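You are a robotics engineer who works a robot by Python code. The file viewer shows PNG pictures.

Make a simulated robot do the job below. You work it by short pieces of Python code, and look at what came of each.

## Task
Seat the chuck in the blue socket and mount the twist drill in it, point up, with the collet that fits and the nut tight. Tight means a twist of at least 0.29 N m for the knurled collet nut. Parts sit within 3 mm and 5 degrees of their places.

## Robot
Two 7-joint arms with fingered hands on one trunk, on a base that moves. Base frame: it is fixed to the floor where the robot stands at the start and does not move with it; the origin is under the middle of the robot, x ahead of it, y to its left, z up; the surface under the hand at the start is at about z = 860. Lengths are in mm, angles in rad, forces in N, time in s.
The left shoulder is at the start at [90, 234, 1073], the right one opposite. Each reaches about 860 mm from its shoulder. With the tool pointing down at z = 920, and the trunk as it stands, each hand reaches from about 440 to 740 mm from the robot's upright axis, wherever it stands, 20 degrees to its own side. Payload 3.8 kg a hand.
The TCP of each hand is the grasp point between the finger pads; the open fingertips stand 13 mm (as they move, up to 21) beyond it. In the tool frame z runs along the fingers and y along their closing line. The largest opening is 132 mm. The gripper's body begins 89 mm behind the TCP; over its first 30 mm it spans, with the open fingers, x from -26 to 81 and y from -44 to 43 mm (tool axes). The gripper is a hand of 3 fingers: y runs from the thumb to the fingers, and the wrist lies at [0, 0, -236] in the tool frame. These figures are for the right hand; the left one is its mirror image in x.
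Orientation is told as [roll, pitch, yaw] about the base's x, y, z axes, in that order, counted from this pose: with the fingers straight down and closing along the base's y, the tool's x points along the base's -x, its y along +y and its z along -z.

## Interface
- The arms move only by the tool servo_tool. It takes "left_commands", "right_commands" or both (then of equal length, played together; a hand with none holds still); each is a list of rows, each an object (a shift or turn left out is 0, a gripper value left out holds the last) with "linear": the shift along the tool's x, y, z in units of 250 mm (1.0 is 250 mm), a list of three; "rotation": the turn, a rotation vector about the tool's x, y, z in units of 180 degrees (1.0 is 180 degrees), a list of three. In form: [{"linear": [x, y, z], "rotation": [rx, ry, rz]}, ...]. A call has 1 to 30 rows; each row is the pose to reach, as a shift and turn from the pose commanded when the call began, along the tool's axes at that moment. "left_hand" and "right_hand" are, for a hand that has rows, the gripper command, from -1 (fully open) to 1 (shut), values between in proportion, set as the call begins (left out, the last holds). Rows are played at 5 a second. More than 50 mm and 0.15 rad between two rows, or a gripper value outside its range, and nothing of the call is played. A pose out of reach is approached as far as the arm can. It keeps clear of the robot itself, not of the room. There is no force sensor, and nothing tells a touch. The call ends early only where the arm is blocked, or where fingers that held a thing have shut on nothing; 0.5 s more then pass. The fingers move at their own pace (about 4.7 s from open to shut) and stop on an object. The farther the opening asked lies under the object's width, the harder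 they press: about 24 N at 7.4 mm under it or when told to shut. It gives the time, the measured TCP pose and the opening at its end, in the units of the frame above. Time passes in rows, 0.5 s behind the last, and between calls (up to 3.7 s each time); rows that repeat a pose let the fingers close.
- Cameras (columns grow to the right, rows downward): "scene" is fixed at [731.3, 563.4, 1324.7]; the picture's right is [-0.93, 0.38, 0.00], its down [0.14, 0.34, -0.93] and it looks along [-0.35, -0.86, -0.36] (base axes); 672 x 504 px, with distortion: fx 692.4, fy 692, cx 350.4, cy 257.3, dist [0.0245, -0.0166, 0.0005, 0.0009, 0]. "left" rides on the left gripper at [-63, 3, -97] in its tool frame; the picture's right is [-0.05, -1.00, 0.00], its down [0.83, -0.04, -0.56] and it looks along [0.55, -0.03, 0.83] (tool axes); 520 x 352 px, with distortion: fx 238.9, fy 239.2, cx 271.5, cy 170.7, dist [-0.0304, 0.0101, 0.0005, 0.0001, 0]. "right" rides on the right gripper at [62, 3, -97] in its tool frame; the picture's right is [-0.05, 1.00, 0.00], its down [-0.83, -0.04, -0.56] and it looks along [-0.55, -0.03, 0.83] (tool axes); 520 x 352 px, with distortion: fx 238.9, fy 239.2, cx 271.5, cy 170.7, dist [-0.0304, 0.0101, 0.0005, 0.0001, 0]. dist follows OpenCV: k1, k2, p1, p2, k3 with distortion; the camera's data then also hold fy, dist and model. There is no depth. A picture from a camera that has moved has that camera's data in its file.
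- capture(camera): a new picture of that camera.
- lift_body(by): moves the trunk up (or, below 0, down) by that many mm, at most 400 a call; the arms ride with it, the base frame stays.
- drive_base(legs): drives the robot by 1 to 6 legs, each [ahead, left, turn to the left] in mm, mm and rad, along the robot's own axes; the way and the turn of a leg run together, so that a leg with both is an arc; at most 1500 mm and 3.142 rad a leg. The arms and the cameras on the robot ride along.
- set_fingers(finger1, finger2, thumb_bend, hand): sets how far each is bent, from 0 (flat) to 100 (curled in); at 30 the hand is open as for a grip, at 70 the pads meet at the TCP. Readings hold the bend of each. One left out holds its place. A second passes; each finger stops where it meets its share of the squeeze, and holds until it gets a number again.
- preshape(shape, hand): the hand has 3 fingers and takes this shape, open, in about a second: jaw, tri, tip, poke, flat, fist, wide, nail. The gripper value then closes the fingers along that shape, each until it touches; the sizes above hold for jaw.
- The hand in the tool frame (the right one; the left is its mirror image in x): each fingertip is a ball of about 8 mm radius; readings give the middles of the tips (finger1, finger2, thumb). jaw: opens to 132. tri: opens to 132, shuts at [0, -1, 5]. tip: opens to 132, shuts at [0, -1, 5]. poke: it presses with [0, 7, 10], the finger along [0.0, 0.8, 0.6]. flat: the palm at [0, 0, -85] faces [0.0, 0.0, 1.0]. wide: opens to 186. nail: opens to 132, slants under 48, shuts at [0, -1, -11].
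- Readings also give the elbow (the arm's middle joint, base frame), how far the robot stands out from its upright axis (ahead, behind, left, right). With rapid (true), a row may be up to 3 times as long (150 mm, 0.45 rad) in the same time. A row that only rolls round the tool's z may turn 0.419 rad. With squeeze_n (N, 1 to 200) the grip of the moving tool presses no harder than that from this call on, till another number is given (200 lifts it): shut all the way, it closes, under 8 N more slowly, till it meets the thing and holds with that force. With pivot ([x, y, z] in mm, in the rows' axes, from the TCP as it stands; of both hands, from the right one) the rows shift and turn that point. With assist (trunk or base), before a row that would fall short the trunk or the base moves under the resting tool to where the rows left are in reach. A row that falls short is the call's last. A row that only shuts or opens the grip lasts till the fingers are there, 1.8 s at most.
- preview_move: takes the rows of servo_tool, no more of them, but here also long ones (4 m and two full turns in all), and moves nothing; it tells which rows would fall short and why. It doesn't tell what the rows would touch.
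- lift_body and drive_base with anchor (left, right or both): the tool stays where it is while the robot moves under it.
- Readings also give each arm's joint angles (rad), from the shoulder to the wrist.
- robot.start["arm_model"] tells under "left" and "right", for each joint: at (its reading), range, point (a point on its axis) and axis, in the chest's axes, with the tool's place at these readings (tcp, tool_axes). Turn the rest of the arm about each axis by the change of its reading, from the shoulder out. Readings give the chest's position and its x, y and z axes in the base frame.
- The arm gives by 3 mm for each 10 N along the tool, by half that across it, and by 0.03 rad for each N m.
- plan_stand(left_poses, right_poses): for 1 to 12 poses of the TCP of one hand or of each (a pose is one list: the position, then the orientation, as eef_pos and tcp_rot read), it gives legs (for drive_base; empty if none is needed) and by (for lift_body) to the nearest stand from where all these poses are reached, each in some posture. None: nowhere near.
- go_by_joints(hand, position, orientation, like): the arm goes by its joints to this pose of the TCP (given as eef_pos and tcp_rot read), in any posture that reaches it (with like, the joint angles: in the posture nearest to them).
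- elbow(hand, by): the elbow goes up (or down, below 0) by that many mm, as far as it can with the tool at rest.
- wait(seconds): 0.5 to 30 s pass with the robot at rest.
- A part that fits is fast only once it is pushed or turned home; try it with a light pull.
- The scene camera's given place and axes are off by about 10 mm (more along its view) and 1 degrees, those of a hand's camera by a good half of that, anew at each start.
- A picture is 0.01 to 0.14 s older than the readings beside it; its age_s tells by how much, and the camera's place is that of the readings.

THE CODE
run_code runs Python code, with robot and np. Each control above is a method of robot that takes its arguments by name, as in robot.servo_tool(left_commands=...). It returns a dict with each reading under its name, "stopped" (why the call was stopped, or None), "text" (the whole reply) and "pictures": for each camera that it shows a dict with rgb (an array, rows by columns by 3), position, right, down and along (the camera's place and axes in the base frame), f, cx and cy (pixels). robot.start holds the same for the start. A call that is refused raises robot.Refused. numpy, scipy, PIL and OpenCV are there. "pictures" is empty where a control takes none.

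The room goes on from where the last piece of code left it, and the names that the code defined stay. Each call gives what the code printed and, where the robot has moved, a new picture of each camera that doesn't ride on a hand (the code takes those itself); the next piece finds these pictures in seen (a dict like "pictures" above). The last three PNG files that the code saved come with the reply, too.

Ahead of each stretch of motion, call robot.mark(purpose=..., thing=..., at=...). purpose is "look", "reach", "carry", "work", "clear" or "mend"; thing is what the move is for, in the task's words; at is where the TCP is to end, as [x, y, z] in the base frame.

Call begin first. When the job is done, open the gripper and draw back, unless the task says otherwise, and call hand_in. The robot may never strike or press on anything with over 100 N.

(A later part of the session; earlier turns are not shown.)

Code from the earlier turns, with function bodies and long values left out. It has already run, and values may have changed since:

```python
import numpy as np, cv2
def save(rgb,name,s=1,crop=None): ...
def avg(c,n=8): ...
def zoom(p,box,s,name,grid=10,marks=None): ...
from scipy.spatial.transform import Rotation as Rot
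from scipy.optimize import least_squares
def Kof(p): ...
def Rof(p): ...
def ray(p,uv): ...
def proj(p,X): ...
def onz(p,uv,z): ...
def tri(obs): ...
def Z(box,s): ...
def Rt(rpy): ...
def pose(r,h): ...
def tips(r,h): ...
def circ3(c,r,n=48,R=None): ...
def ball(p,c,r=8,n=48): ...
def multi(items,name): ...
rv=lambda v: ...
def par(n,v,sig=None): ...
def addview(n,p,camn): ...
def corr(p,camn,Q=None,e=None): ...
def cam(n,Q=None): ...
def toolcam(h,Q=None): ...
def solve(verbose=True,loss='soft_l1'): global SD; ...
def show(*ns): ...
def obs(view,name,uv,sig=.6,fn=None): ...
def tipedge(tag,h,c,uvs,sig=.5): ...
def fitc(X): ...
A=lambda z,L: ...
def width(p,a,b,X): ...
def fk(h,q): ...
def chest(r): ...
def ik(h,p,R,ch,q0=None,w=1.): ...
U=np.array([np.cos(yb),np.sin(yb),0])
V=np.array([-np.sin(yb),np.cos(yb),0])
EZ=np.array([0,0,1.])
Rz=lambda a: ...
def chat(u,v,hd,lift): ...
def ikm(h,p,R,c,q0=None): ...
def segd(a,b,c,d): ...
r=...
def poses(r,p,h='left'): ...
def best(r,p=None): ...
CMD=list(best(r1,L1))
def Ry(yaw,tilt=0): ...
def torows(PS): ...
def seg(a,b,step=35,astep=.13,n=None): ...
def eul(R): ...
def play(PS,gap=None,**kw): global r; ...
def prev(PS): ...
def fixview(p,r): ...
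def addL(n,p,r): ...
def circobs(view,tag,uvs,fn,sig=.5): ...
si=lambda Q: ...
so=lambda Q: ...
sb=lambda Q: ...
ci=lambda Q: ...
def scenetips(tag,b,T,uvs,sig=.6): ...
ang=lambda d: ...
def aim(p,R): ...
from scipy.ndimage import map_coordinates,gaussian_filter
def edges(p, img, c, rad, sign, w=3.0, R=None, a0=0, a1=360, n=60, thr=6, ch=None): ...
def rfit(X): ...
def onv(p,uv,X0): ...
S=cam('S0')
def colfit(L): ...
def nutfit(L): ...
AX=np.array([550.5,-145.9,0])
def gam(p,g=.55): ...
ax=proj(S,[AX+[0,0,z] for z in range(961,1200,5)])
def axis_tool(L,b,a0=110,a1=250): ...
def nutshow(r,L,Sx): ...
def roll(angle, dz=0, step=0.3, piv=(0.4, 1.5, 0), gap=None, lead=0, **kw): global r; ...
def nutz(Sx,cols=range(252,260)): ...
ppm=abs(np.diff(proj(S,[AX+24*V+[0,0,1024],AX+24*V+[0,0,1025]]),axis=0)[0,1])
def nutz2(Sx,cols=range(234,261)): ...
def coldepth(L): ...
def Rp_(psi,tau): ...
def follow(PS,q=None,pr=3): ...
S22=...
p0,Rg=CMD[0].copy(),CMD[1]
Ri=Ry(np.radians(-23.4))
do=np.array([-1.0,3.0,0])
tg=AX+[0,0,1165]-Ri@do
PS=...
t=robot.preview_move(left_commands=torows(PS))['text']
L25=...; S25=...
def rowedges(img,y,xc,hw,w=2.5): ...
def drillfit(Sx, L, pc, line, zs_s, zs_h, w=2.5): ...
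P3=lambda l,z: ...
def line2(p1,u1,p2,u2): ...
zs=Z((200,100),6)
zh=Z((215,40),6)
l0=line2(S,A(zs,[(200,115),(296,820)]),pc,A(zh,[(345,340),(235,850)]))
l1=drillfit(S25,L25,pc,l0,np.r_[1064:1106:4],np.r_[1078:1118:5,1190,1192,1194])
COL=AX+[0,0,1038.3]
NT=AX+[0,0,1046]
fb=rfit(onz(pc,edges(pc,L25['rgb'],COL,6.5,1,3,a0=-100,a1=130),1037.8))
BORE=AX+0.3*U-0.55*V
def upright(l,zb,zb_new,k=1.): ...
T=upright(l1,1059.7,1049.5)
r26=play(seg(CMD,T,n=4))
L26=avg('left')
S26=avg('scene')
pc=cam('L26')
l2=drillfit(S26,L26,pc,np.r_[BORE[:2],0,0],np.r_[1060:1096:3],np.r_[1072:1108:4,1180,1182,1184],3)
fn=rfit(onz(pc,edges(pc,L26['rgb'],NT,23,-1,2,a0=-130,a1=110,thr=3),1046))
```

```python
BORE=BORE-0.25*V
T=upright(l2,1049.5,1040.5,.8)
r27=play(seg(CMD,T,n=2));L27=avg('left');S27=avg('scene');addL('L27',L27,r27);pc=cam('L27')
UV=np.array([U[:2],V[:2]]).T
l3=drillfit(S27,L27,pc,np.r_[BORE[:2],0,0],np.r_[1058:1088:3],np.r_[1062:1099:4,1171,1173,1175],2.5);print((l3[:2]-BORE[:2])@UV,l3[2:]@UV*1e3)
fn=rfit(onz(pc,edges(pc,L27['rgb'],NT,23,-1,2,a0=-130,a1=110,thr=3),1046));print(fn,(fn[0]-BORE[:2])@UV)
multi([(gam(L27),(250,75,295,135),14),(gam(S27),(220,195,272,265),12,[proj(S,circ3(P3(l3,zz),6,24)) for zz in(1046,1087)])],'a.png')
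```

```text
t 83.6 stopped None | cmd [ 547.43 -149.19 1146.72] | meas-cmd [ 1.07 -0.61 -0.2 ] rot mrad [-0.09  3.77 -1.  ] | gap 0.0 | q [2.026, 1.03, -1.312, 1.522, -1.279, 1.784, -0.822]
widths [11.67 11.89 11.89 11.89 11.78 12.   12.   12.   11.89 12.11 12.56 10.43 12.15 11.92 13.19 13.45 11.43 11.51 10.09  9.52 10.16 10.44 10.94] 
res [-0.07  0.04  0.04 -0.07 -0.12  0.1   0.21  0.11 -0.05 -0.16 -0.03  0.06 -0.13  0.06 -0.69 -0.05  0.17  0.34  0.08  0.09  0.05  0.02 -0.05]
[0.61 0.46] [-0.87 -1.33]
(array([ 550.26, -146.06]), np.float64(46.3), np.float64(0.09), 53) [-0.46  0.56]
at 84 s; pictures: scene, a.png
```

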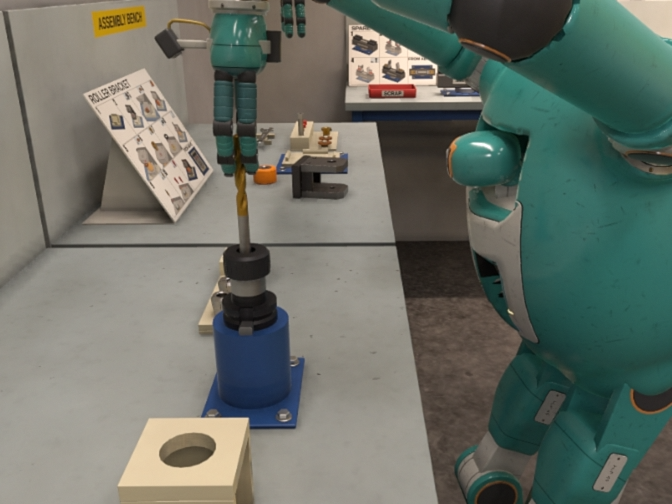

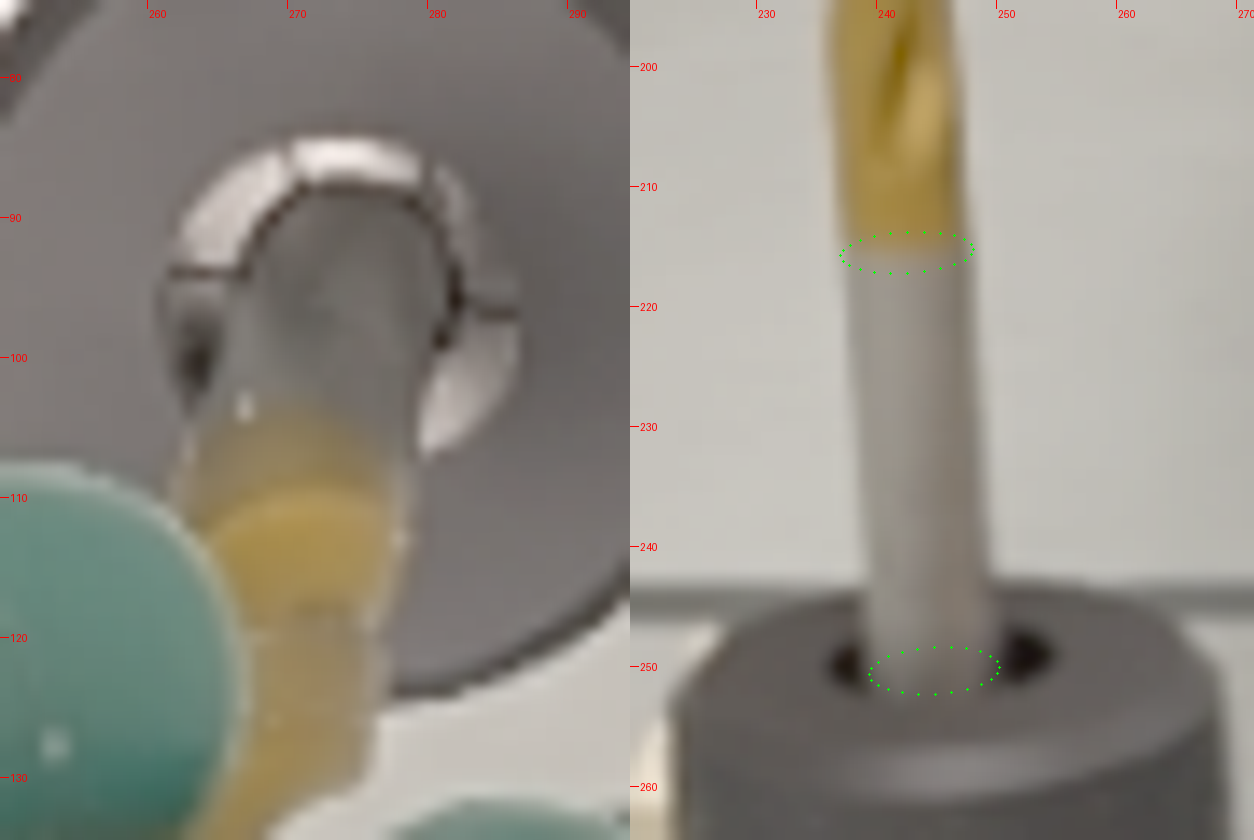

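```python
p0,Rg=CMD[0]-.45*U-.1*V,CMD[1]
r28=play([(p0-[0,0,d],Rg) for d in(1,3,5.5,8.5,12)]);L28=avg('left');S28=avg('scene');print(r['left_fingertips'])
def flutez(Sx):
    zz=np.arange(1044,1125,.1);uv=proj(S,BORE+5*V+zz[:,None]*EZ);G=Sx['rgb'].astype(float);y=G[...,0]-G[...,2]
    g=map_coordinates(y,[uv[:,1],uv[:,0]],order=1);return zz[np.argmax(np.gradient(gaussian_filter(g,10)))].round(1)
print([flutez(s) for s in(S26,S27,S28)])
multi([(gam(L27),(230,75,300,200),6),(gam(L28),(230,75,300,200),6),(gam(S28),(220,135,272,265),6,[ax])],'a.png')
```

```text
t 85.0 stopped None | cmd [ 546.98 -149.1  1134.72] | meas-cmd [ 0.21 -0.16 -0.12] rot mrad [-1.57  3.4   0.06] | gap 0.0 | q [2.007, 1.037, -1.316, 1.55, -1.288, 1.763, -0.808]
[[-11.9, 10.1, 5.9], [12.4, 1.1, 4.2], [-0.1, -8.5, 4.3]]
[np.float64(1098.5), np.float64(1088.6), np.float64(1077.0)]
at 85 s; pictures: scene, a.png
```

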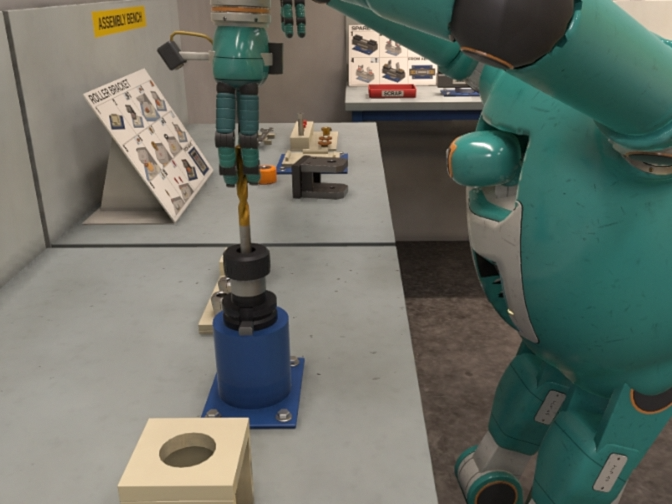

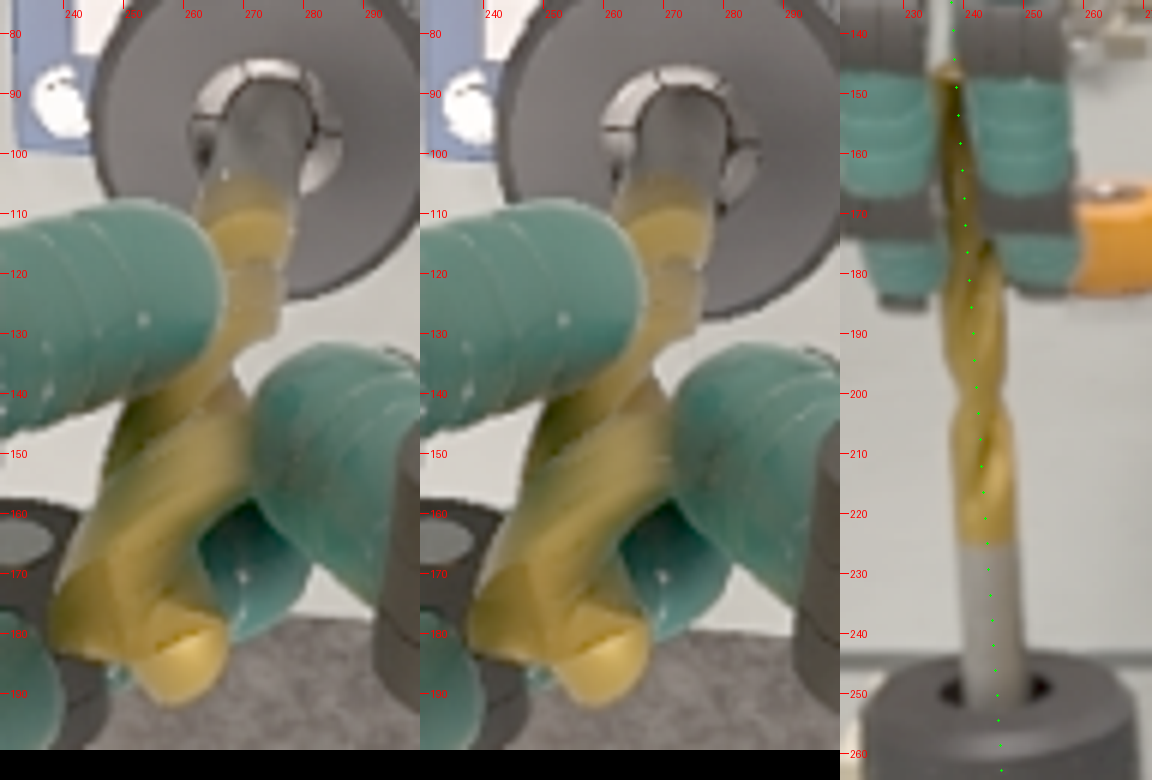

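```python
p0=CMD[0].copy()
r29=play([(p0-[0,0,d],Rg) for d in(5,11,17,23,27,30,33)]);L29=avg('left');S29=avg('scene');print(r['left_fingertips'])
print(flutez(S29))
multi([(gam(L28),(230,75,300,200),6),(gam(L29),(230,75,300,200),6),(gam(S29),(215,155,277,290),6,[ax])],'a.png')
```

```text
t 86.8 stopped None | cmd [ 546.98 -149.1  1101.72] | meas-cmd [ 0.25 -1.28  2.43] rot mrad [-2.53  0.95 -0.51] | gap 0.0 | q [1.979, 1.047, -1.354, 1.604, -1.307, 1.693, -0.787]
[[-12.5, 10.0, 5.5], [12.4, 1.1, 4.2], [0.0, -7.1, 2.7]]
1048.8
at 87 s; pictures: scene, a.png
```

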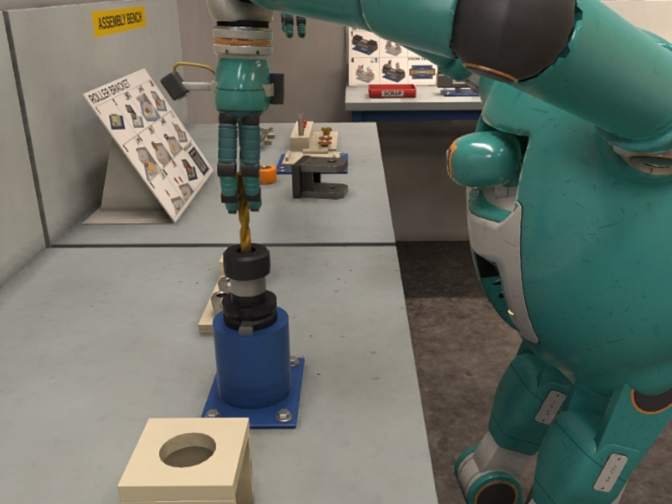

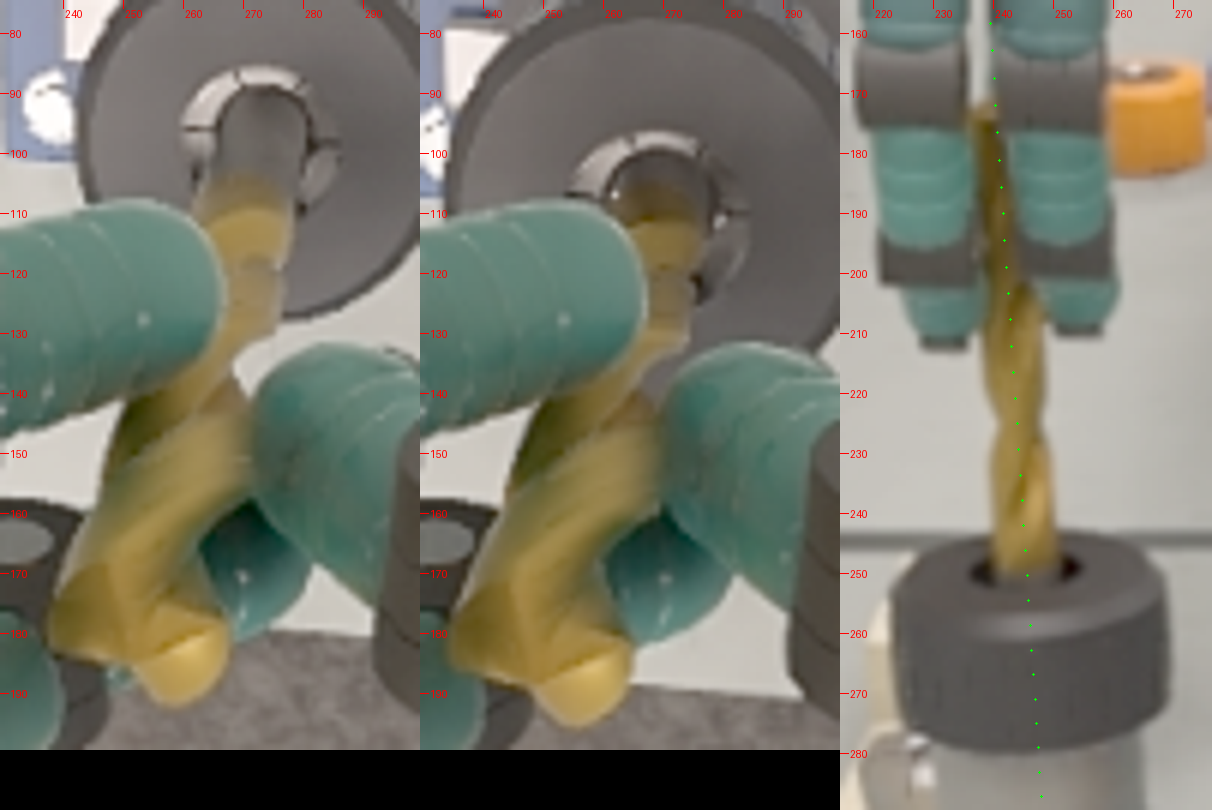

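```python
b29=best(r29,L29)
def toolpt(uv):
    d=ray(S,uv);n=b29[1][:,1];X=S['position']+d*(n@(b29[0]-S['position']))/(n@d);return (X-b29[0])@b29[1]
zoom(gam(S29),(150,40,310,180),7,'a.png',marks=[proj(S,b29[0]+np.array([[x,0,z] for x in(-80,-60,-30,0,30,45,55) for z in(-85,-95,-105,-115)])@b29[1].T)])
print('tip',onv(S,[238.7,170.5],AX))
GP=np.array([0,1.0,4.7]);AXC=np.array([550.4,-145.6,0])
def NP(psi,zg=1032.5,tau=30):
    R=Rp_(psi,-tau);return (AXC+[0,0,zg]-R@GP,R)
n=26;PS=[]
for i in range(1,n+1):
    f=i/n;PS.append(NP(-23.4+(172+23.4)*f,1097+(1032.5-1097)*f,30*min(1,f*1.4)))
q=follow(PS,pr=4);print('stroke')
q=follow([NP(a) for a in range(172,-120,-8)],q,pr=2)
print(r['text'])
```

```text
tip [ 552.22 -146.33 1137.85]
0 [ 1.95  1.04 -1.35  1.52 -1.23  1.71 -0.73] 0.0 [ 402.  104. 1292.]
4 [ 1.95  1.02 -1.4   1.42 -1.13  1.7  -0.29] 0.0 [ 405.   99. 1288.]
8 [ 1.91  1.09 -1.43  1.43 -1.03  1.59  0.16] 0.0 [ 399.  121. 1281.]
12 [ 1.88  1.23 -1.45  1.59 -0.99  1.35  0.64] 0.0 [ 379.  163. 1279.]
16 [ 1.88  1.39 -1.51  1.85 -1.12  1.04  1.24] 0.0 [ 347.  203. 1283.]
20 [ 1.95  1.42 -1.59  2.08 -1.53  0.94  2.1 ] 0.0 [ 338.  208. 1294.]
24 [ 2.01  1.29 -1.62  2.16 -1.8   1.16  2.89] 0.0 [ 363.  172. 1303.]
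25 [ 1.78  1.23 -1.34  2.15 -1.87  1.39  3.  ] 0.1 [ 382.  167. 1260.]
stroke
0 [ 1.78  1.23 -1.34  2.15 -1.87  1.4   3.  ] 0.0 [ 382.  167. 1259.]
2 [ 1.74  1.32 -1.31  2.16 -1.81  1.23  2.66] 0.0 [ 365.  193. 1257.]
4 [ 1.69  1.39 -1.29  2.11 -1.68  1.09  2.26] 0.0 [ 351.  211. 1253.]
6 [ 1.64  1.41 -1.25  2.03 -1.49  1.02  1.81] 0.0 [ 345.  220. 1247.]
8 [ 1.59  1.39 -1.2   1.91 -1.29  1.05  1.37] 0.0 [ 349.  218. 1237.]
10 [ 1.55  1.33 -1.16  1.77 -1.14  1.16  0.97] 0.0 [ 360.  208. 1226.]
12 [ 1.55  1.25 -1.13  1.61 -1.05  1.32  0.64] 0.0 [ 377.  188. 1215.]
14 [ 1.56  1.15 -1.12  1.45 -1.01  1.5   0.34] 0.0 [ 395.  161. 1208.]
16 [ 1.6   1.04 -1.12  1.29 -1.01  1.68  0.06] 0.0 [ 411.  129. 1205.]
18 [ 1.64  0.92 -1.14  1.14 -1.05  1.83 -0.22] 0.0 [ 424.   93. 1204.]
20 [ 1.69  0.82 -1.17  1.01 -1.11  1.97 -0.49] 0.0 [ 432.   58. 1207.]
22 [ 1.79  0.75 -1.35  0.92 -1.08  2.01 -0.8 ] 0.0 [ 434.   27. 1225.]
24 [ 1.88  0.69 -1.54  0.9  -1.05  2.01 -1.09] 0.0 [ 432.    2. 1244.]
26 [ 1.93  0.66 -1.61  0.94 -1.11  2.01 -1.33] 0.0 [ 430.  -12. 1253.]
28 [ 1.95  0.65 -1.61  1.04 -1.19  2.   -1.53] 0.0 [ 428.  -16. 1260.]
30 [ 1.97  0.67 -1.62  1.17 -1.28  1.97 -1.7 ] 0.0 [ 426.  -12. 1268.]
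32 [ 1.99  0.7  -1.61  1.33 -1.37  1.92 -1.87] 0.0 [ 424.   -2. 1277.]
34 [ 2.01  0.75 -1.61  1.49 -1.46  1.86 -2.03] 0.0 [ 422.   12. 1285.]
36 [ 2.02  0.81 -1.6   1.65 -1.55  1.8  -2.2 ] 0.0 [ 418.   31. 1292.]
t: 86.8
left_eef_pos: [546.9, -150.8, 1104.4]
left_tcp_rot: [0.068, -0.046, -0.41]
left_finger_gap: 0.0
left_shape: jaw
left_bend: [69.0, 73.0, 70.0]
left_fingertips: [[-12.5, 10.0, 5.5], [12.4, 1.1, 4.2], [0.0, -7.1, 2.7]]
left_joint angles: [1.979, 1.047, -1.354, 1.604, -1.307, 1.693, -0.787]
left_elbow: [397.0, 104.9, 1298.1]
right_eef_pos: [273.0, -789.4, 1237.8]
right_tcp_rot: [0.001, -0.001, -0.198]
right_finger_gap: 131.7
right_shape: jaw
right_bend: [30.0, 30.0, 30.0]
right_fingertips: [[12.2, 73.2, 5.4], [-12.7, 73.9, 4.6], [-0.2, -74.4, 4.2]]
right_joint angles: [2.199, 0.424, 1.412, 1.447, 1.154, 2.009, -0.005]
right_elbow: [299.5, -525.5, 1335.4]
left joints allow a turn about the tool's z of: [2.269, -3.84]
trunk travel left (down, up): [-465.0, 17.0]
robot x, y, heading: [18.6, -221.4, -0.2]
stands out: [578.0, 280.0, 461.0, 593.0]
chest position: [24.1, -220.3, 1169.6]
chest axes: [[0.9599, -0.1926, -0.2038], [0.1968, 0.9804, 0.0001], [0.1998, -0.0402, 0.979]]
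at 87 s; pictures: a.png
```

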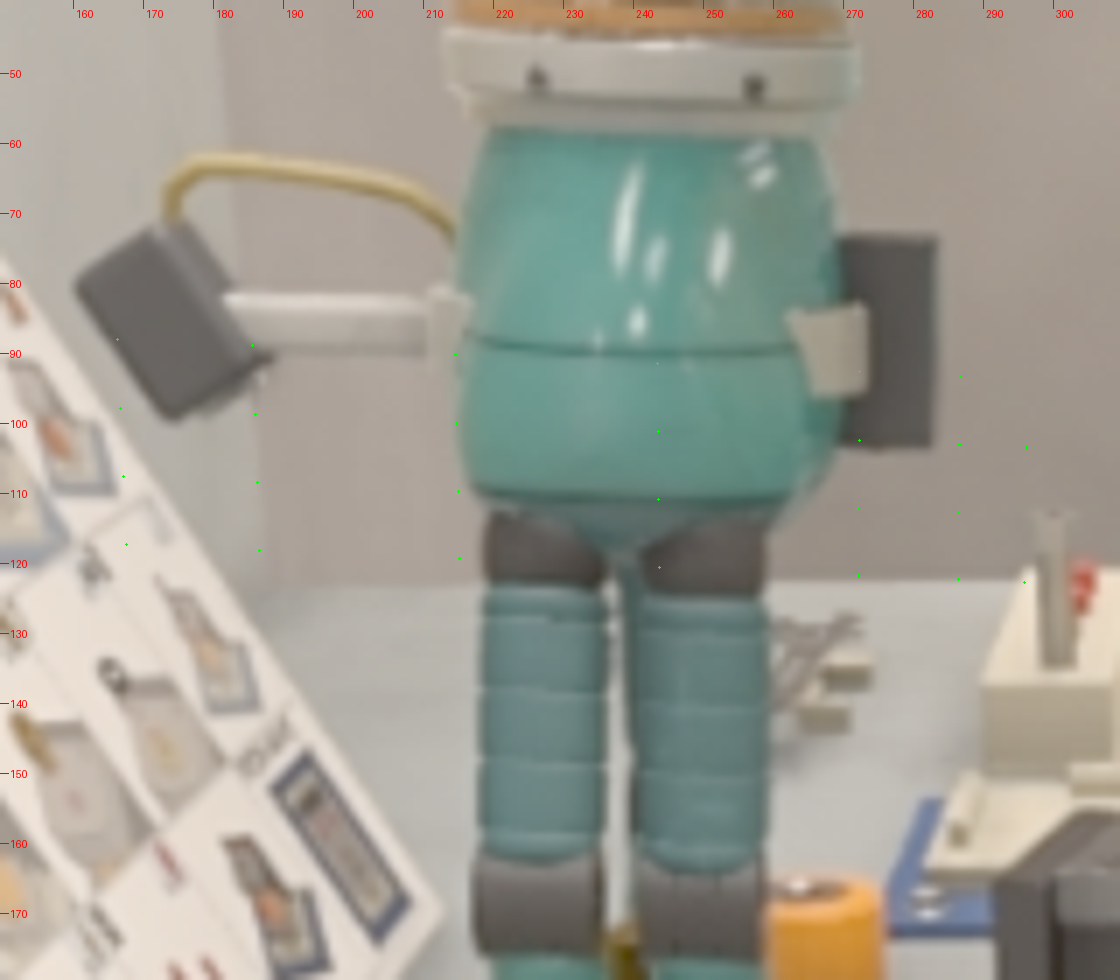

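```python
TAU=27;ZG=1032.8;PSI0=152
n=23;PS=[]
Rrel=Rot.from_matrix(Ry(np.radians(-23.4)).T@CMD[1]).as_rotvec()
for i in range(1,n+1):
    f=i/n;R=Rp_(-23.4+(PSI0+23.4)*f,-TAU*min(1,f*1.5))@rv(Rrel*max(0,1-f*4));zg=1097+(ZG-1097)*f
    PS.append((AXC+[0,0,zg]-R@GP,R))
ST=[NP(PSI0-8.5*i,ZG,TAU) for i in range(5,31,5)]
t=robot.preview_move(left_commands=torows(PS+ST))['text'];print(t)
if 'every row is in reach' in t:
    robot.mark(purpose='clear',thing='twist drill',at=list(CMD[0]))
    play([(CMD[0].copy(),CMD[1])],gap=70);print(r['left_fingertips'])
    if r['left_finger_gap']>35:
        robot.mark(purpose='reach',thing='collet nut',at=list(PS[-1][0]))
        r30=play(PS);L30=avg('left');S30=avg('scene');addL('L30',L30,r30);pc=cam('L30')
        print(flutez(S30),r['left_fingertips'])
        zoom(gam(L30),(150,60,390,300),4,'a.png',marks=[proj(pc,circ3(AXC+[0,0,zz],rr)) for zz,rr in[(1045.3,23),(1020.5,25.5)]]);zoom(gam(S30),(190,110,370,310),5,'b.png')
```

```text
every row is in reach
left fingertips at the last pose, as now bent (base frame): [[557.0, -159.0, 1026.0], [553.0, -136.0, 1038.0], [543.0, -145.0, 1033.0]]
t 88.0 stopped None | cmd [ 546.98 -149.1  1101.72] | meas-cmd [ 0.68 -0.76  0.36] rot mrad [-1.73  3.66 -0.73] | gap 69.9 | q [1.977, 1.049, -1.356, 1.606, -1.307, 1.691, -0.787]
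[[-12.4, 43.2, 5.3], [11.4, 43.3, 5.1], [-0.2, -43.4, 3.9]]
t 93.2 stopped None | cmd [ 548.99 -143.72 1036.99] | meas-cmd [ 0.54 -0.46 -1.11] rot mrad [ 1.27 -3.24  0.39] | gap 69.9 | q [2.012, 1.326, -1.658, 2.101, -1.672, 1.052, 2.55]
1051.5 [[-12.4, 43.2, 5.3], [11.4, 43.3, 5.1], [-0.2, -43.4, 3.9]]
at 93 s; pictures: scene, a.png, b.png
```

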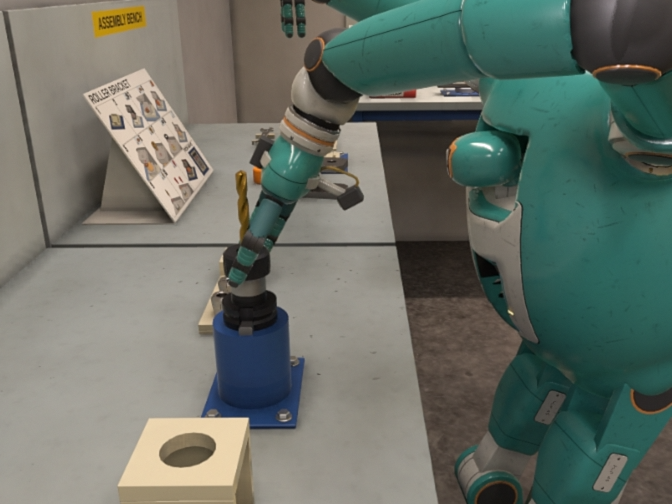

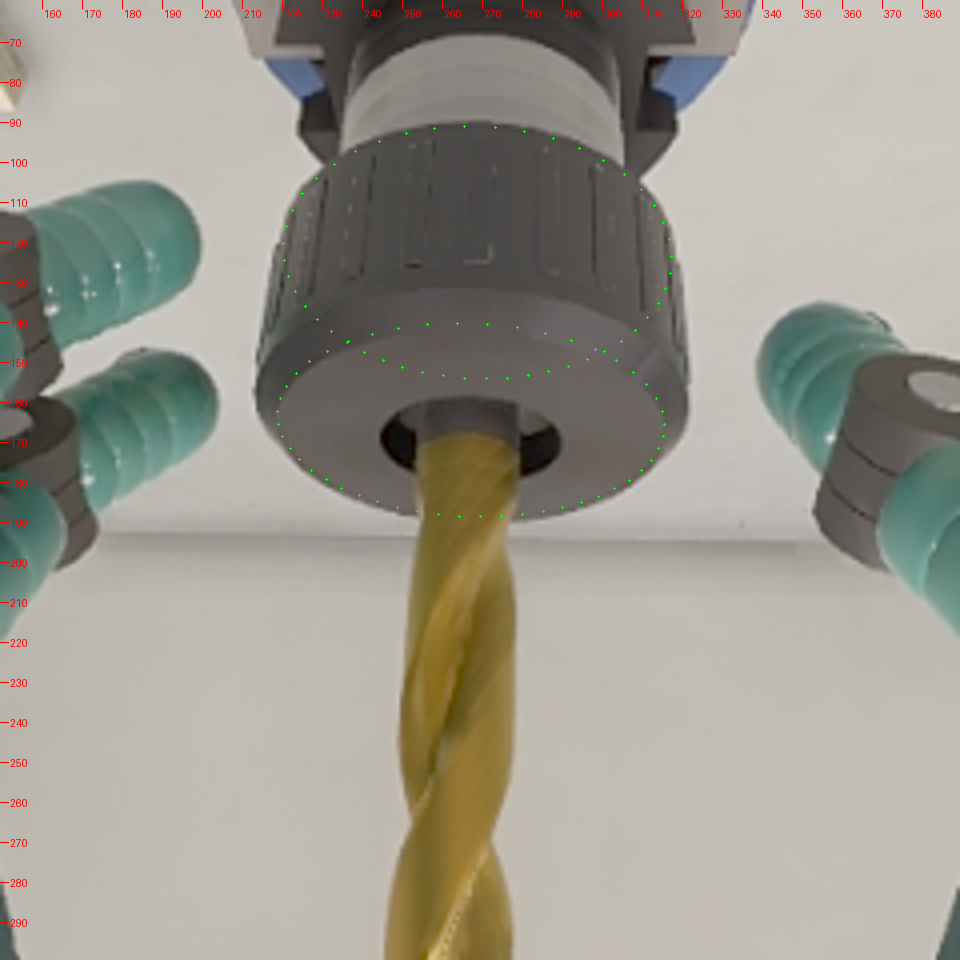

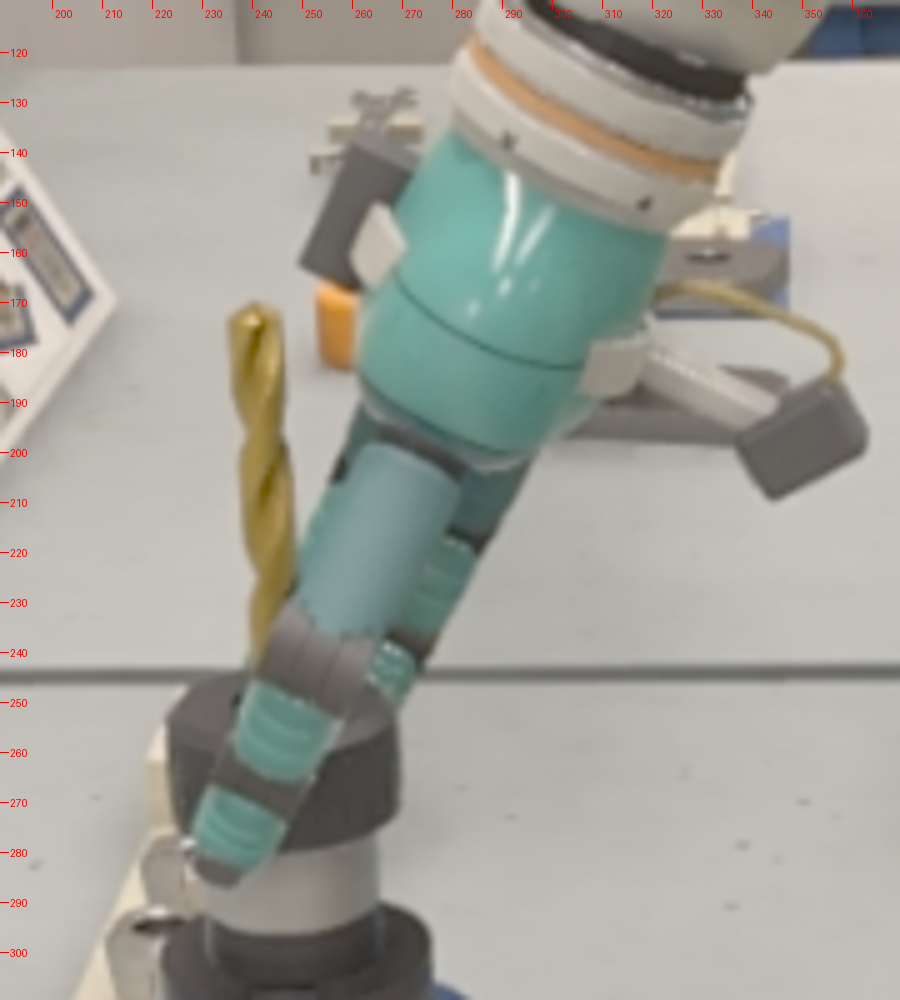

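```python
PSI=PSI0;ZG=1033.2
def turn(deg,step=8.4,close=False,pitch=True,**kw):
    global PSI,ZG
    n=int(np.ceil(abs(deg)/step));dz=-deg/360*1.5 if pitch else 0
    PS=([(CMD[0].copy(),CMD[1])] if close else [])+[NP(PSI-deg*i/n,ZG+dz*i/n,TAU) for i in range(1,n+1)]
    PSI-=deg;ZG+=dz
    return play(PS,**kw)
HIST=[]
def look(tag):
    L=avg('left');Sx=avg('scene');HIST.append((tag,r,L,Sx,PSI));print(PSI,r['left_fingertips'],((nutz2(Sx)-nutz2(S22))/ppm).round(1))
    multi([(gam(h[2]),(195,65,345,215),4) for h in HIST[-2:]],'a.png');zoom(gam(Sx),(160,110,340,345),4,'b.png')
HIST.append(('pre',r30,L30,S30,PSI))
robot.mark(purpose='work',thing='collet nut',at=list(CMD[0]))
turn(84,close=True,gap=0,squeeze_n=20);look('t1')
```

```text
t 97.0 stopped None | cmd [ 552.13 -144.   1037.04] | meas-cmd [-0.4  -1.   -1.86] rot mrad [0.2  5.39 1.35] | gap 43.4 | q [1.754, 1.222, -1.414, 1.541, -0.927, 1.316, 0.443]
68 [[-12.4, 30.7, 4.8], [11.8, 30.5, 6.1], [-0.5, -30.0, 3.6]] [0.4 0.5 0.4 0.1 0.1 0.1 0.1 0.1 0.4 0.6 0.4 0.3 0.4 0.6 0.7 0.5 0.7 0.7 0.8 0.8 0.5 0.8 1.2 0.6 0.6 0.6 0.3]
at 97 s; pictures: scene, a.png, b.png
```

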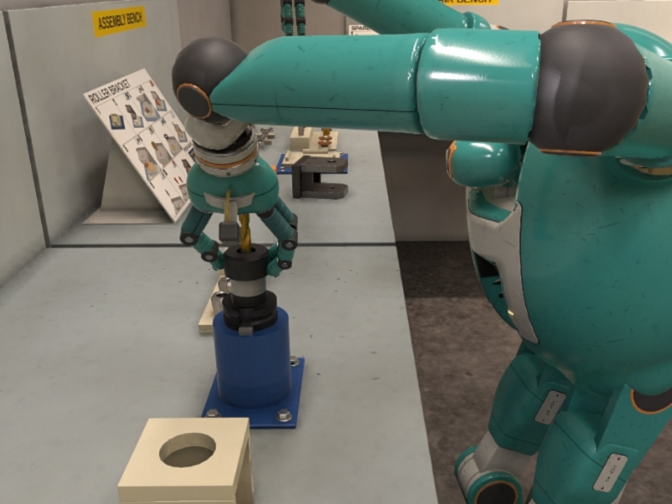

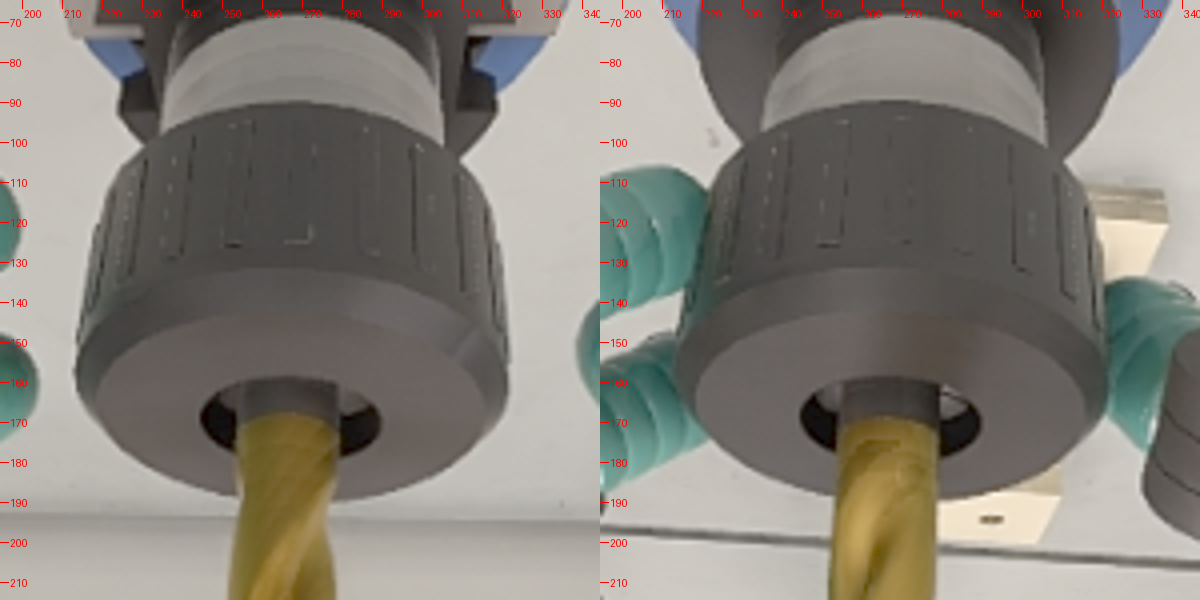

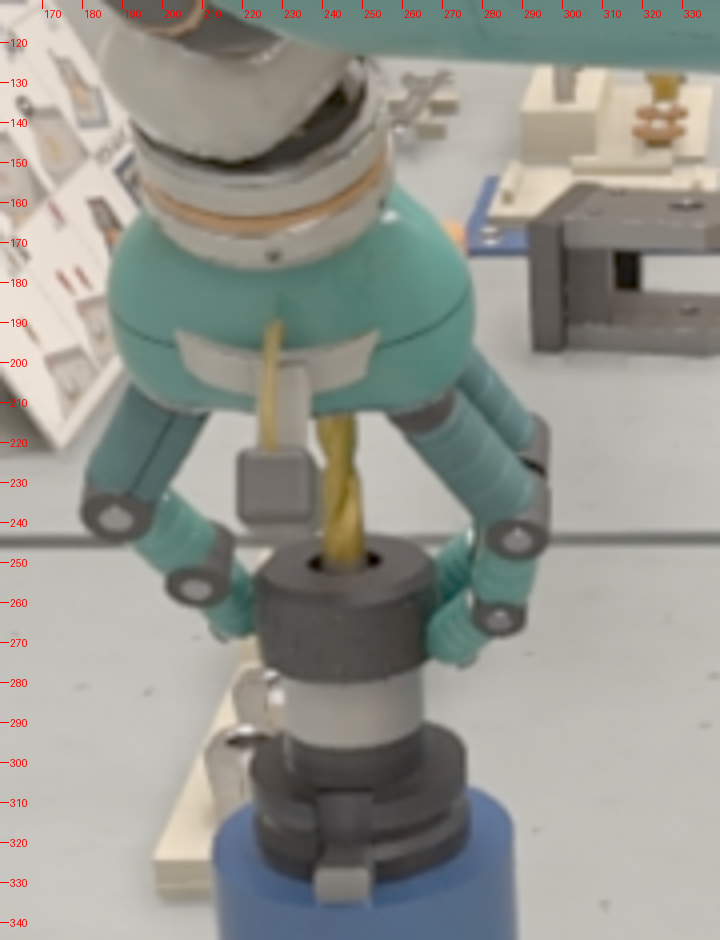

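```python
def lag():
    b=best(r,robot.capture(camera='left')['pictures']['left']);return 1e3*Rot.from_matrix(b[1]@CMD[1].T).as_rotvec()[2]
turn(84);look('t2')
if lag()<8 and not r['stopped']:
    turn(84);look('t3')
multi([(gam(h[2]),(195,65,345,215),3) for h in HIST[-3:]],'a.png')
```

```text
t 99.5 stopped None | cmd [ 552.18 -147.15 1036.69] | meas-cmd [-0.88 -0.08 -1.42] rot mrad [-4.84  1.45 -0.66] | gap 43.4 | q [1.904, 0.745, -1.593, 0.979, -0.997, 1.913, -1.018]
-16 [[-12.4, 30.7, 4.8], [11.8, 30.5, 6.1], [-0.5, -30.0, 3.6]] [-3.6 -4.6 -5.5  7.3  7.7  7.4  6.8  6.6  6.1  5.4  4.5  3.4  0.6  0.5  0.4  0.2  0.4  0.5  0.7  0.7  0.5  0.8  1.6  1.9  1.4  2.1  0.8]
t 101.8 stopped None | cmd [ 549.04 -147.53 1036.34] | meas-cmd [-0.01  0.79 -1.91] rot mrad [1.43 0.35 3.72] | gap 43.4 | q [2.124, 0.768, -1.789, 1.504, -1.328, 1.705, -2.065]
-100 [[-12.4, 30.7, 4.8], [11.8, 30.5, 6.1], [-0.5, -30.0, 3.6]] [0.8 0.9 1.1 0.8 0.7 0.7 0.7 0.8 1.1 1.3 1.1 1.  0.9 1.1 1.  0.6 0.7 1.  1.3 1.3 1.2 1.4 1.6 1.6 1.5 1.2 0.9]
at 102 s; pictures: scene, b.png, a.png
```

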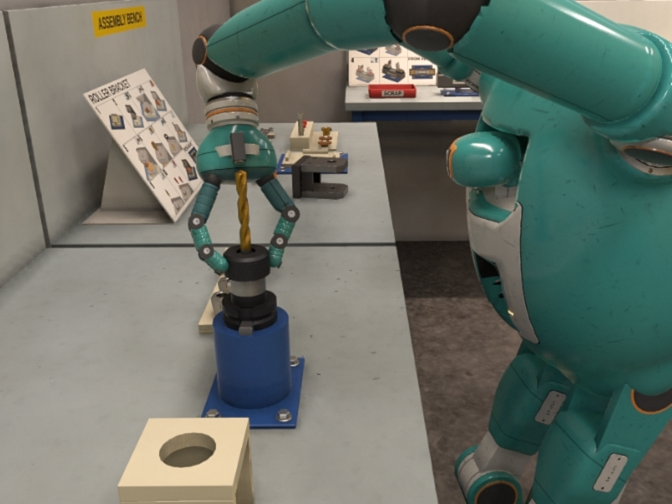

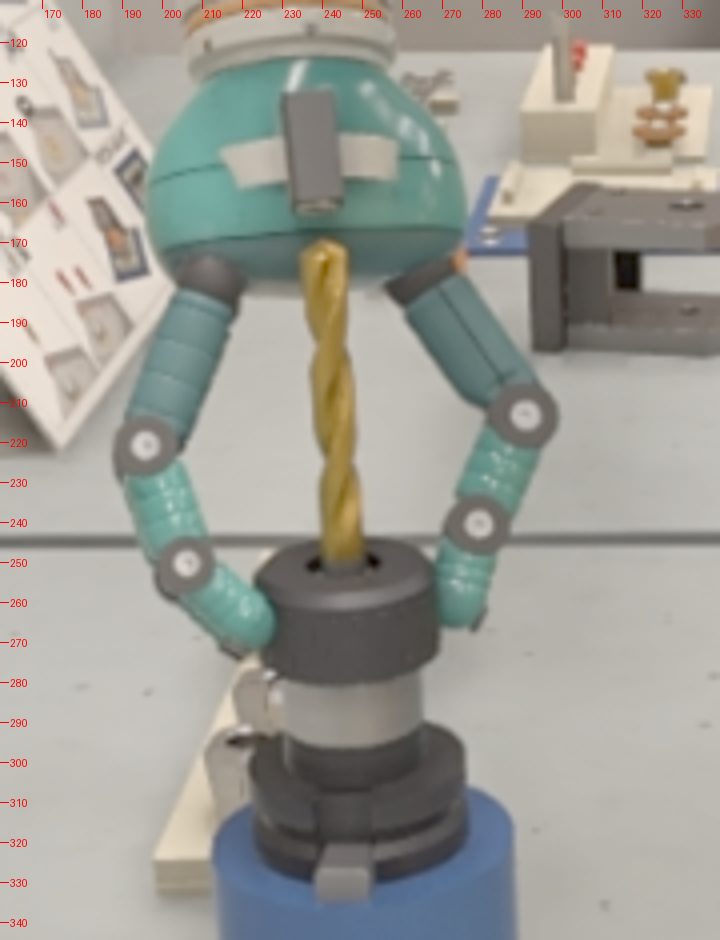

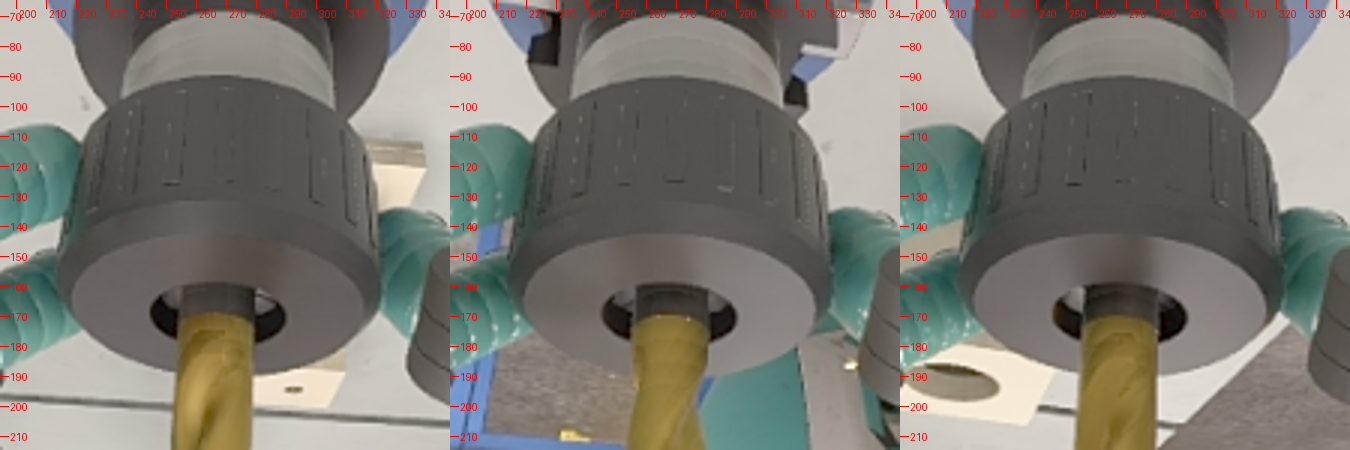

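```python
PS=[NP(PSI-8*i,ZG,TAU) for i in range(1,14)]
follow(PS,pr=1)
t=robot.preview_move(left_commands=torows(PS[:8]))['text'];print(t)
if 'every row is in reach' in t:
    turn(64);look('t4')
```

```text
0 [ 2.14  0.79 -1.78  1.58 -1.38  1.67 -2.15] 0.0 [ 407.   20. 1319.]
1 [ 2.14  0.83 -1.77  1.65 -1.42  1.64 -2.24] 0.0 [ 405.   29. 1323.]
2 [ 2.15  0.86 -1.77  1.72 -1.47  1.6  -2.33] 0.0 [ 402.   40. 1325.]
3 [ 2.15  0.9  -1.76  1.79 -1.52  1.56 -2.42] 0.0 [ 400.   51. 1327.]
4 [ 2.15  0.94 -1.76  1.85 -1.57  1.52 -2.52] 0.0 [ 397.   64. 1329.]
5 [ 2.15  0.98 -1.75  1.91 -1.61  1.47 -2.62] 0.0 [ 393.   78. 1329.]
6 [ 2.14  1.03 -1.75  1.97 -1.65  1.42 -2.73] 0.0 [ 389.   92. 1329.]
7 [ 2.14  1.08 -1.74  2.01 -1.68  1.37 -2.86] 0.0 [ 384.  107. 1328.]
8 [ 2.13  1.12 -1.74  2.05 -1.71  1.31 -2.99] 0.0 [ 379.  122. 1326.]
9 [ 2.64  0.92 -2.44  2.1  -1.58  0.74 -3.  ] 10.9 [ 322.   57. 1431.]
10 [ 2.71  0.88 -2.57  2.15 -1.68  0.57 -3.  ] 21.9 [ 310.   45. 1445.]
11 [ 2.69  0.93 -2.57  2.19 -1.84  0.54 -3.  ] 33.4 [ 313.   59. 1439.]
12 [ 2.66  0.96 -2.57  2.23 -1.99  0.5  -3.  ] 45.9 [ 317.   71. 1432.]
every row is in reach
left fingertips at the last pose, as now bent (base frame): [[549.0, -178.0, 1025.0], [569.0, -171.0, 1036.0], [542.0, -116.0, 1032.0]]
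t 103.8 stopped None | cmd [ 548.07 -145.23 1036.07] | meas-cmd [ 1.52  0.3  -1.92] rot mrad [-2.2  -0.06  0.98] | gap 43.4 | q [2.117, 1.077, -1.73, 2.014, -1.693, 1.372, -2.854]
-164 [[-12.4, 30.7, 4.8], [11.8, 30.5, 6.1], [-0.5, -30.0, 3.6]] [  1.    1.2   1.2   1.    0.9   0.9   0.8   1.    1.3   1.5   1.4   1.3   1.3   1.3   1.4   1.2   1.3   1.2   1.3   1.3   1.2   1.6   2.9 -17.1 -13.7   3.2
   3.4]
at 104 s; pictures: scene, a.png, b.png
```

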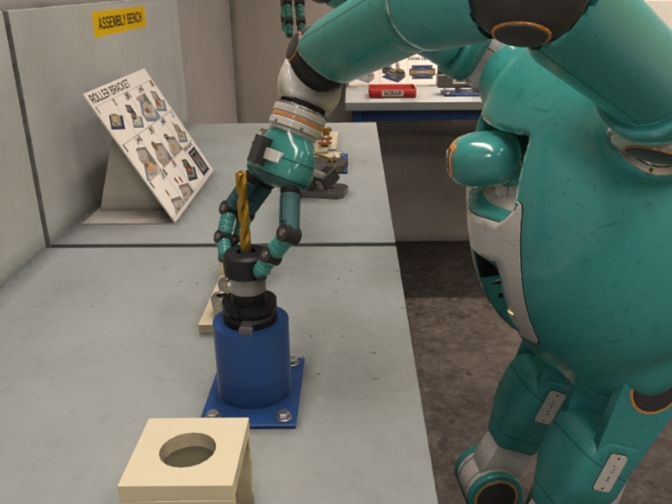

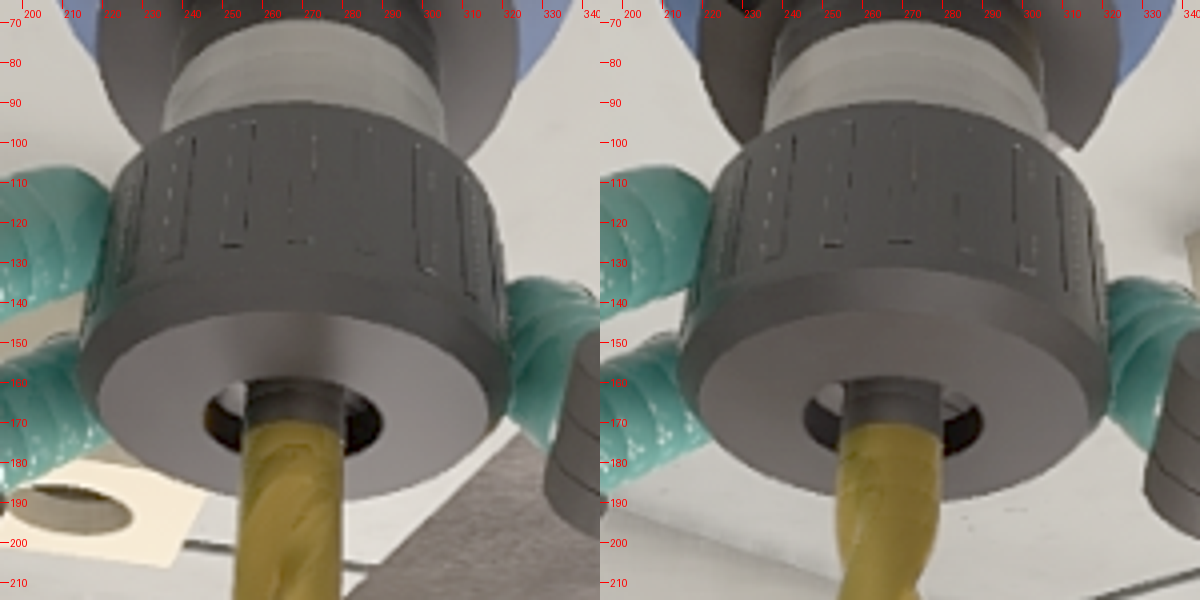

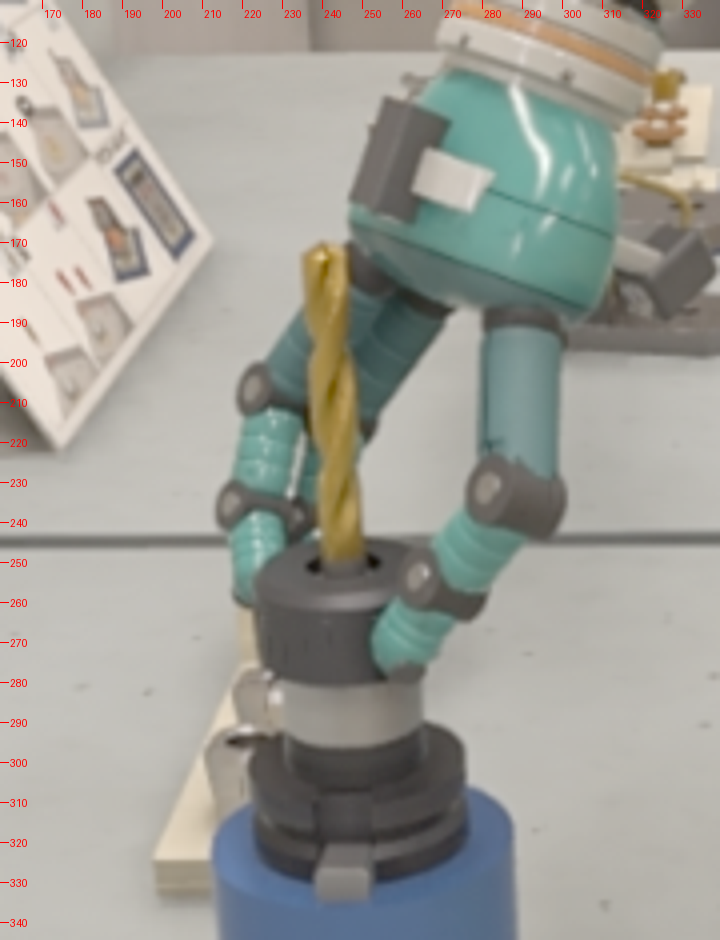

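```python
ZG+=1.0
turn(-243,close=True,pitch=False,gap=66);look('back')
turn(50,close=True,gap=0,squeeze_n=20);look('u1')
while lag()<7 and not r['stopped'] and PSI>-120:
    turn(42);look('u')
multi([(gam(h[2]),(195,65,345,215),3) for h in HIST[-3:]],'a.png')
```

```text
t 111.1 stopped None | cmd [ 551.79 -143.7  1037.07] | meas-cmd [-0.84 -0.94 -1.18] rot mrad [ 2.7   3.31 -0.53] | gap 65.3 | q [2.171, 1.234, -2.033, 1.635, -0.653, 1.005, 0.443]
79 [[-11.7, 40.4, 4.6], [10.7, 39.5, 5.8], [0.1, -42.4, 3.3]] [1.  1.2 1.1 0.9 0.9 0.8 0.8 1.  1.2 1.4 1.4 1.2 1.2 1.2 1.4 1.2 1.4 1.2 1.2 1.3 1.3 1.4 1.6 1.6 1.7 1.7 1.2]
t 113.9 stopped None | cmd [ 552.75 -145.44 1036.86] | meas-cmd [-0.16 -0.38 -0.47] rot mrad [-1.86  5.69  0.18] | gap 43.7 | q [2.012, 0.965, -1.852, 1.189, -0.644, 1.552, -0.394]
29 [[-11.9, 30.7, 4.5], [11.4, 30.1, 4.8], [-0.3, -30.0, 3.5]] [  1.3   1.4   1.4   1.1   0.9   0.9   0.9   1.1   1.3   1.5   1.5   1.3   1.4   1.6   1.6   1.3   1.4   1.2   1.4   2.1   3.1  -8.   -4.3 -10.1  -5.5  -7.9
  -1.9]
t 115.3 stopped None | cmd [ 552.25 -147.05 1036.69] | meas-cmd [-0.16 -0.21 -0.74] rot mrad [ 5.78  1.66 -0.1 ] | gap 43.7 | q [2.004, 0.74, -1.819, 0.976, -0.829, 1.831, -1.035]
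-13 [[-11.9, 30.7, 4.5], [11.4, 30.1, 4.8], [-0.3, -30.0, 3.5]] [  2.5   3.1   3.5   3.7   5.3   6.    5.8   5.4   5.3 -12.1 -11.2  -9.7   1.8   1.6   1.5   1.4   1.6   1.6   1.7   1.9   1.5   1.7   1.9   2.1   2.1   2.1
   1.6]
t 116.6 stopped None | cmd [ 550.8  -147.92 1036.51] | meas-cmd [ 0.67  0.32 -0.09] rot mrad [-3.04 -1.13 -1.79] | gap 43.7 | q [2.049, 0.679, -1.799, 1.117, -1.073, 1.847, -1.587]
-55 [[-11.9, 30.7, 4.5], [11.4, 30.1, 4.8], [-0.3, -30.0, 3.5]] [1.6 1.6 1.4 1.2 1.3 1.2 1.2 1.5 1.7 1.9 1.7 1.6 1.7 1.8 2.  1.8 1.8 1.8 1.9 2.1 1.9 1.9 2.1 2.3 2.3 2.4 2. ]
t 117.9 stopped None | cmd [ 549.15 -147.6  1036.34] | meas-cmd [ 0.22  0.17 -0.57] rot mrad [-3.41 -4.4  -3.16] | gap 43.7 | q [2.107, 0.759, -1.775, 1.478, -1.323, 1.719, -2.033]
-97 [[-12.3, 30.1, 4.8], [11.4, 30.1, 4.8], [-0.3, -30.0, 3.5]] [1.7 1.7 1.7 1.5 1.4 1.5 1.4 1.5 1.8 2.  1.9 1.6 1.7 2.1 2.1 1.9 2.  2.  2.1 2.3 2.  2.  2.2 2.3 2.5 2.5 2.3]
t 119.3 stopped None | cmd [ 548.13 -146.25 1036.16] | meas-cmd [ 0.38 -0.24 -0.92] rot mrad [ 3.47  1.24 -2.85] | gap 43.6 | q [2.14, 0.932, -1.751, 1.847, -1.566, 1.529, -2.506]
-139 [[-12.3, 30.1, 4.8], [12.4, 28.8, 5.2], [-0.3, -30.0, 3.5]] [1.8 1.9 1.9 1.5 1.5 1.4 1.4 1.6 1.9 2.1 1.9 1.8 1.9 2.1 2.2 2.1 2.1 2.  2.2 2.4 2.2 2.1 2.2 2.5 2.6 2.8 2.4]
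at 119 s; pictures: scene, b.png, a.png
```

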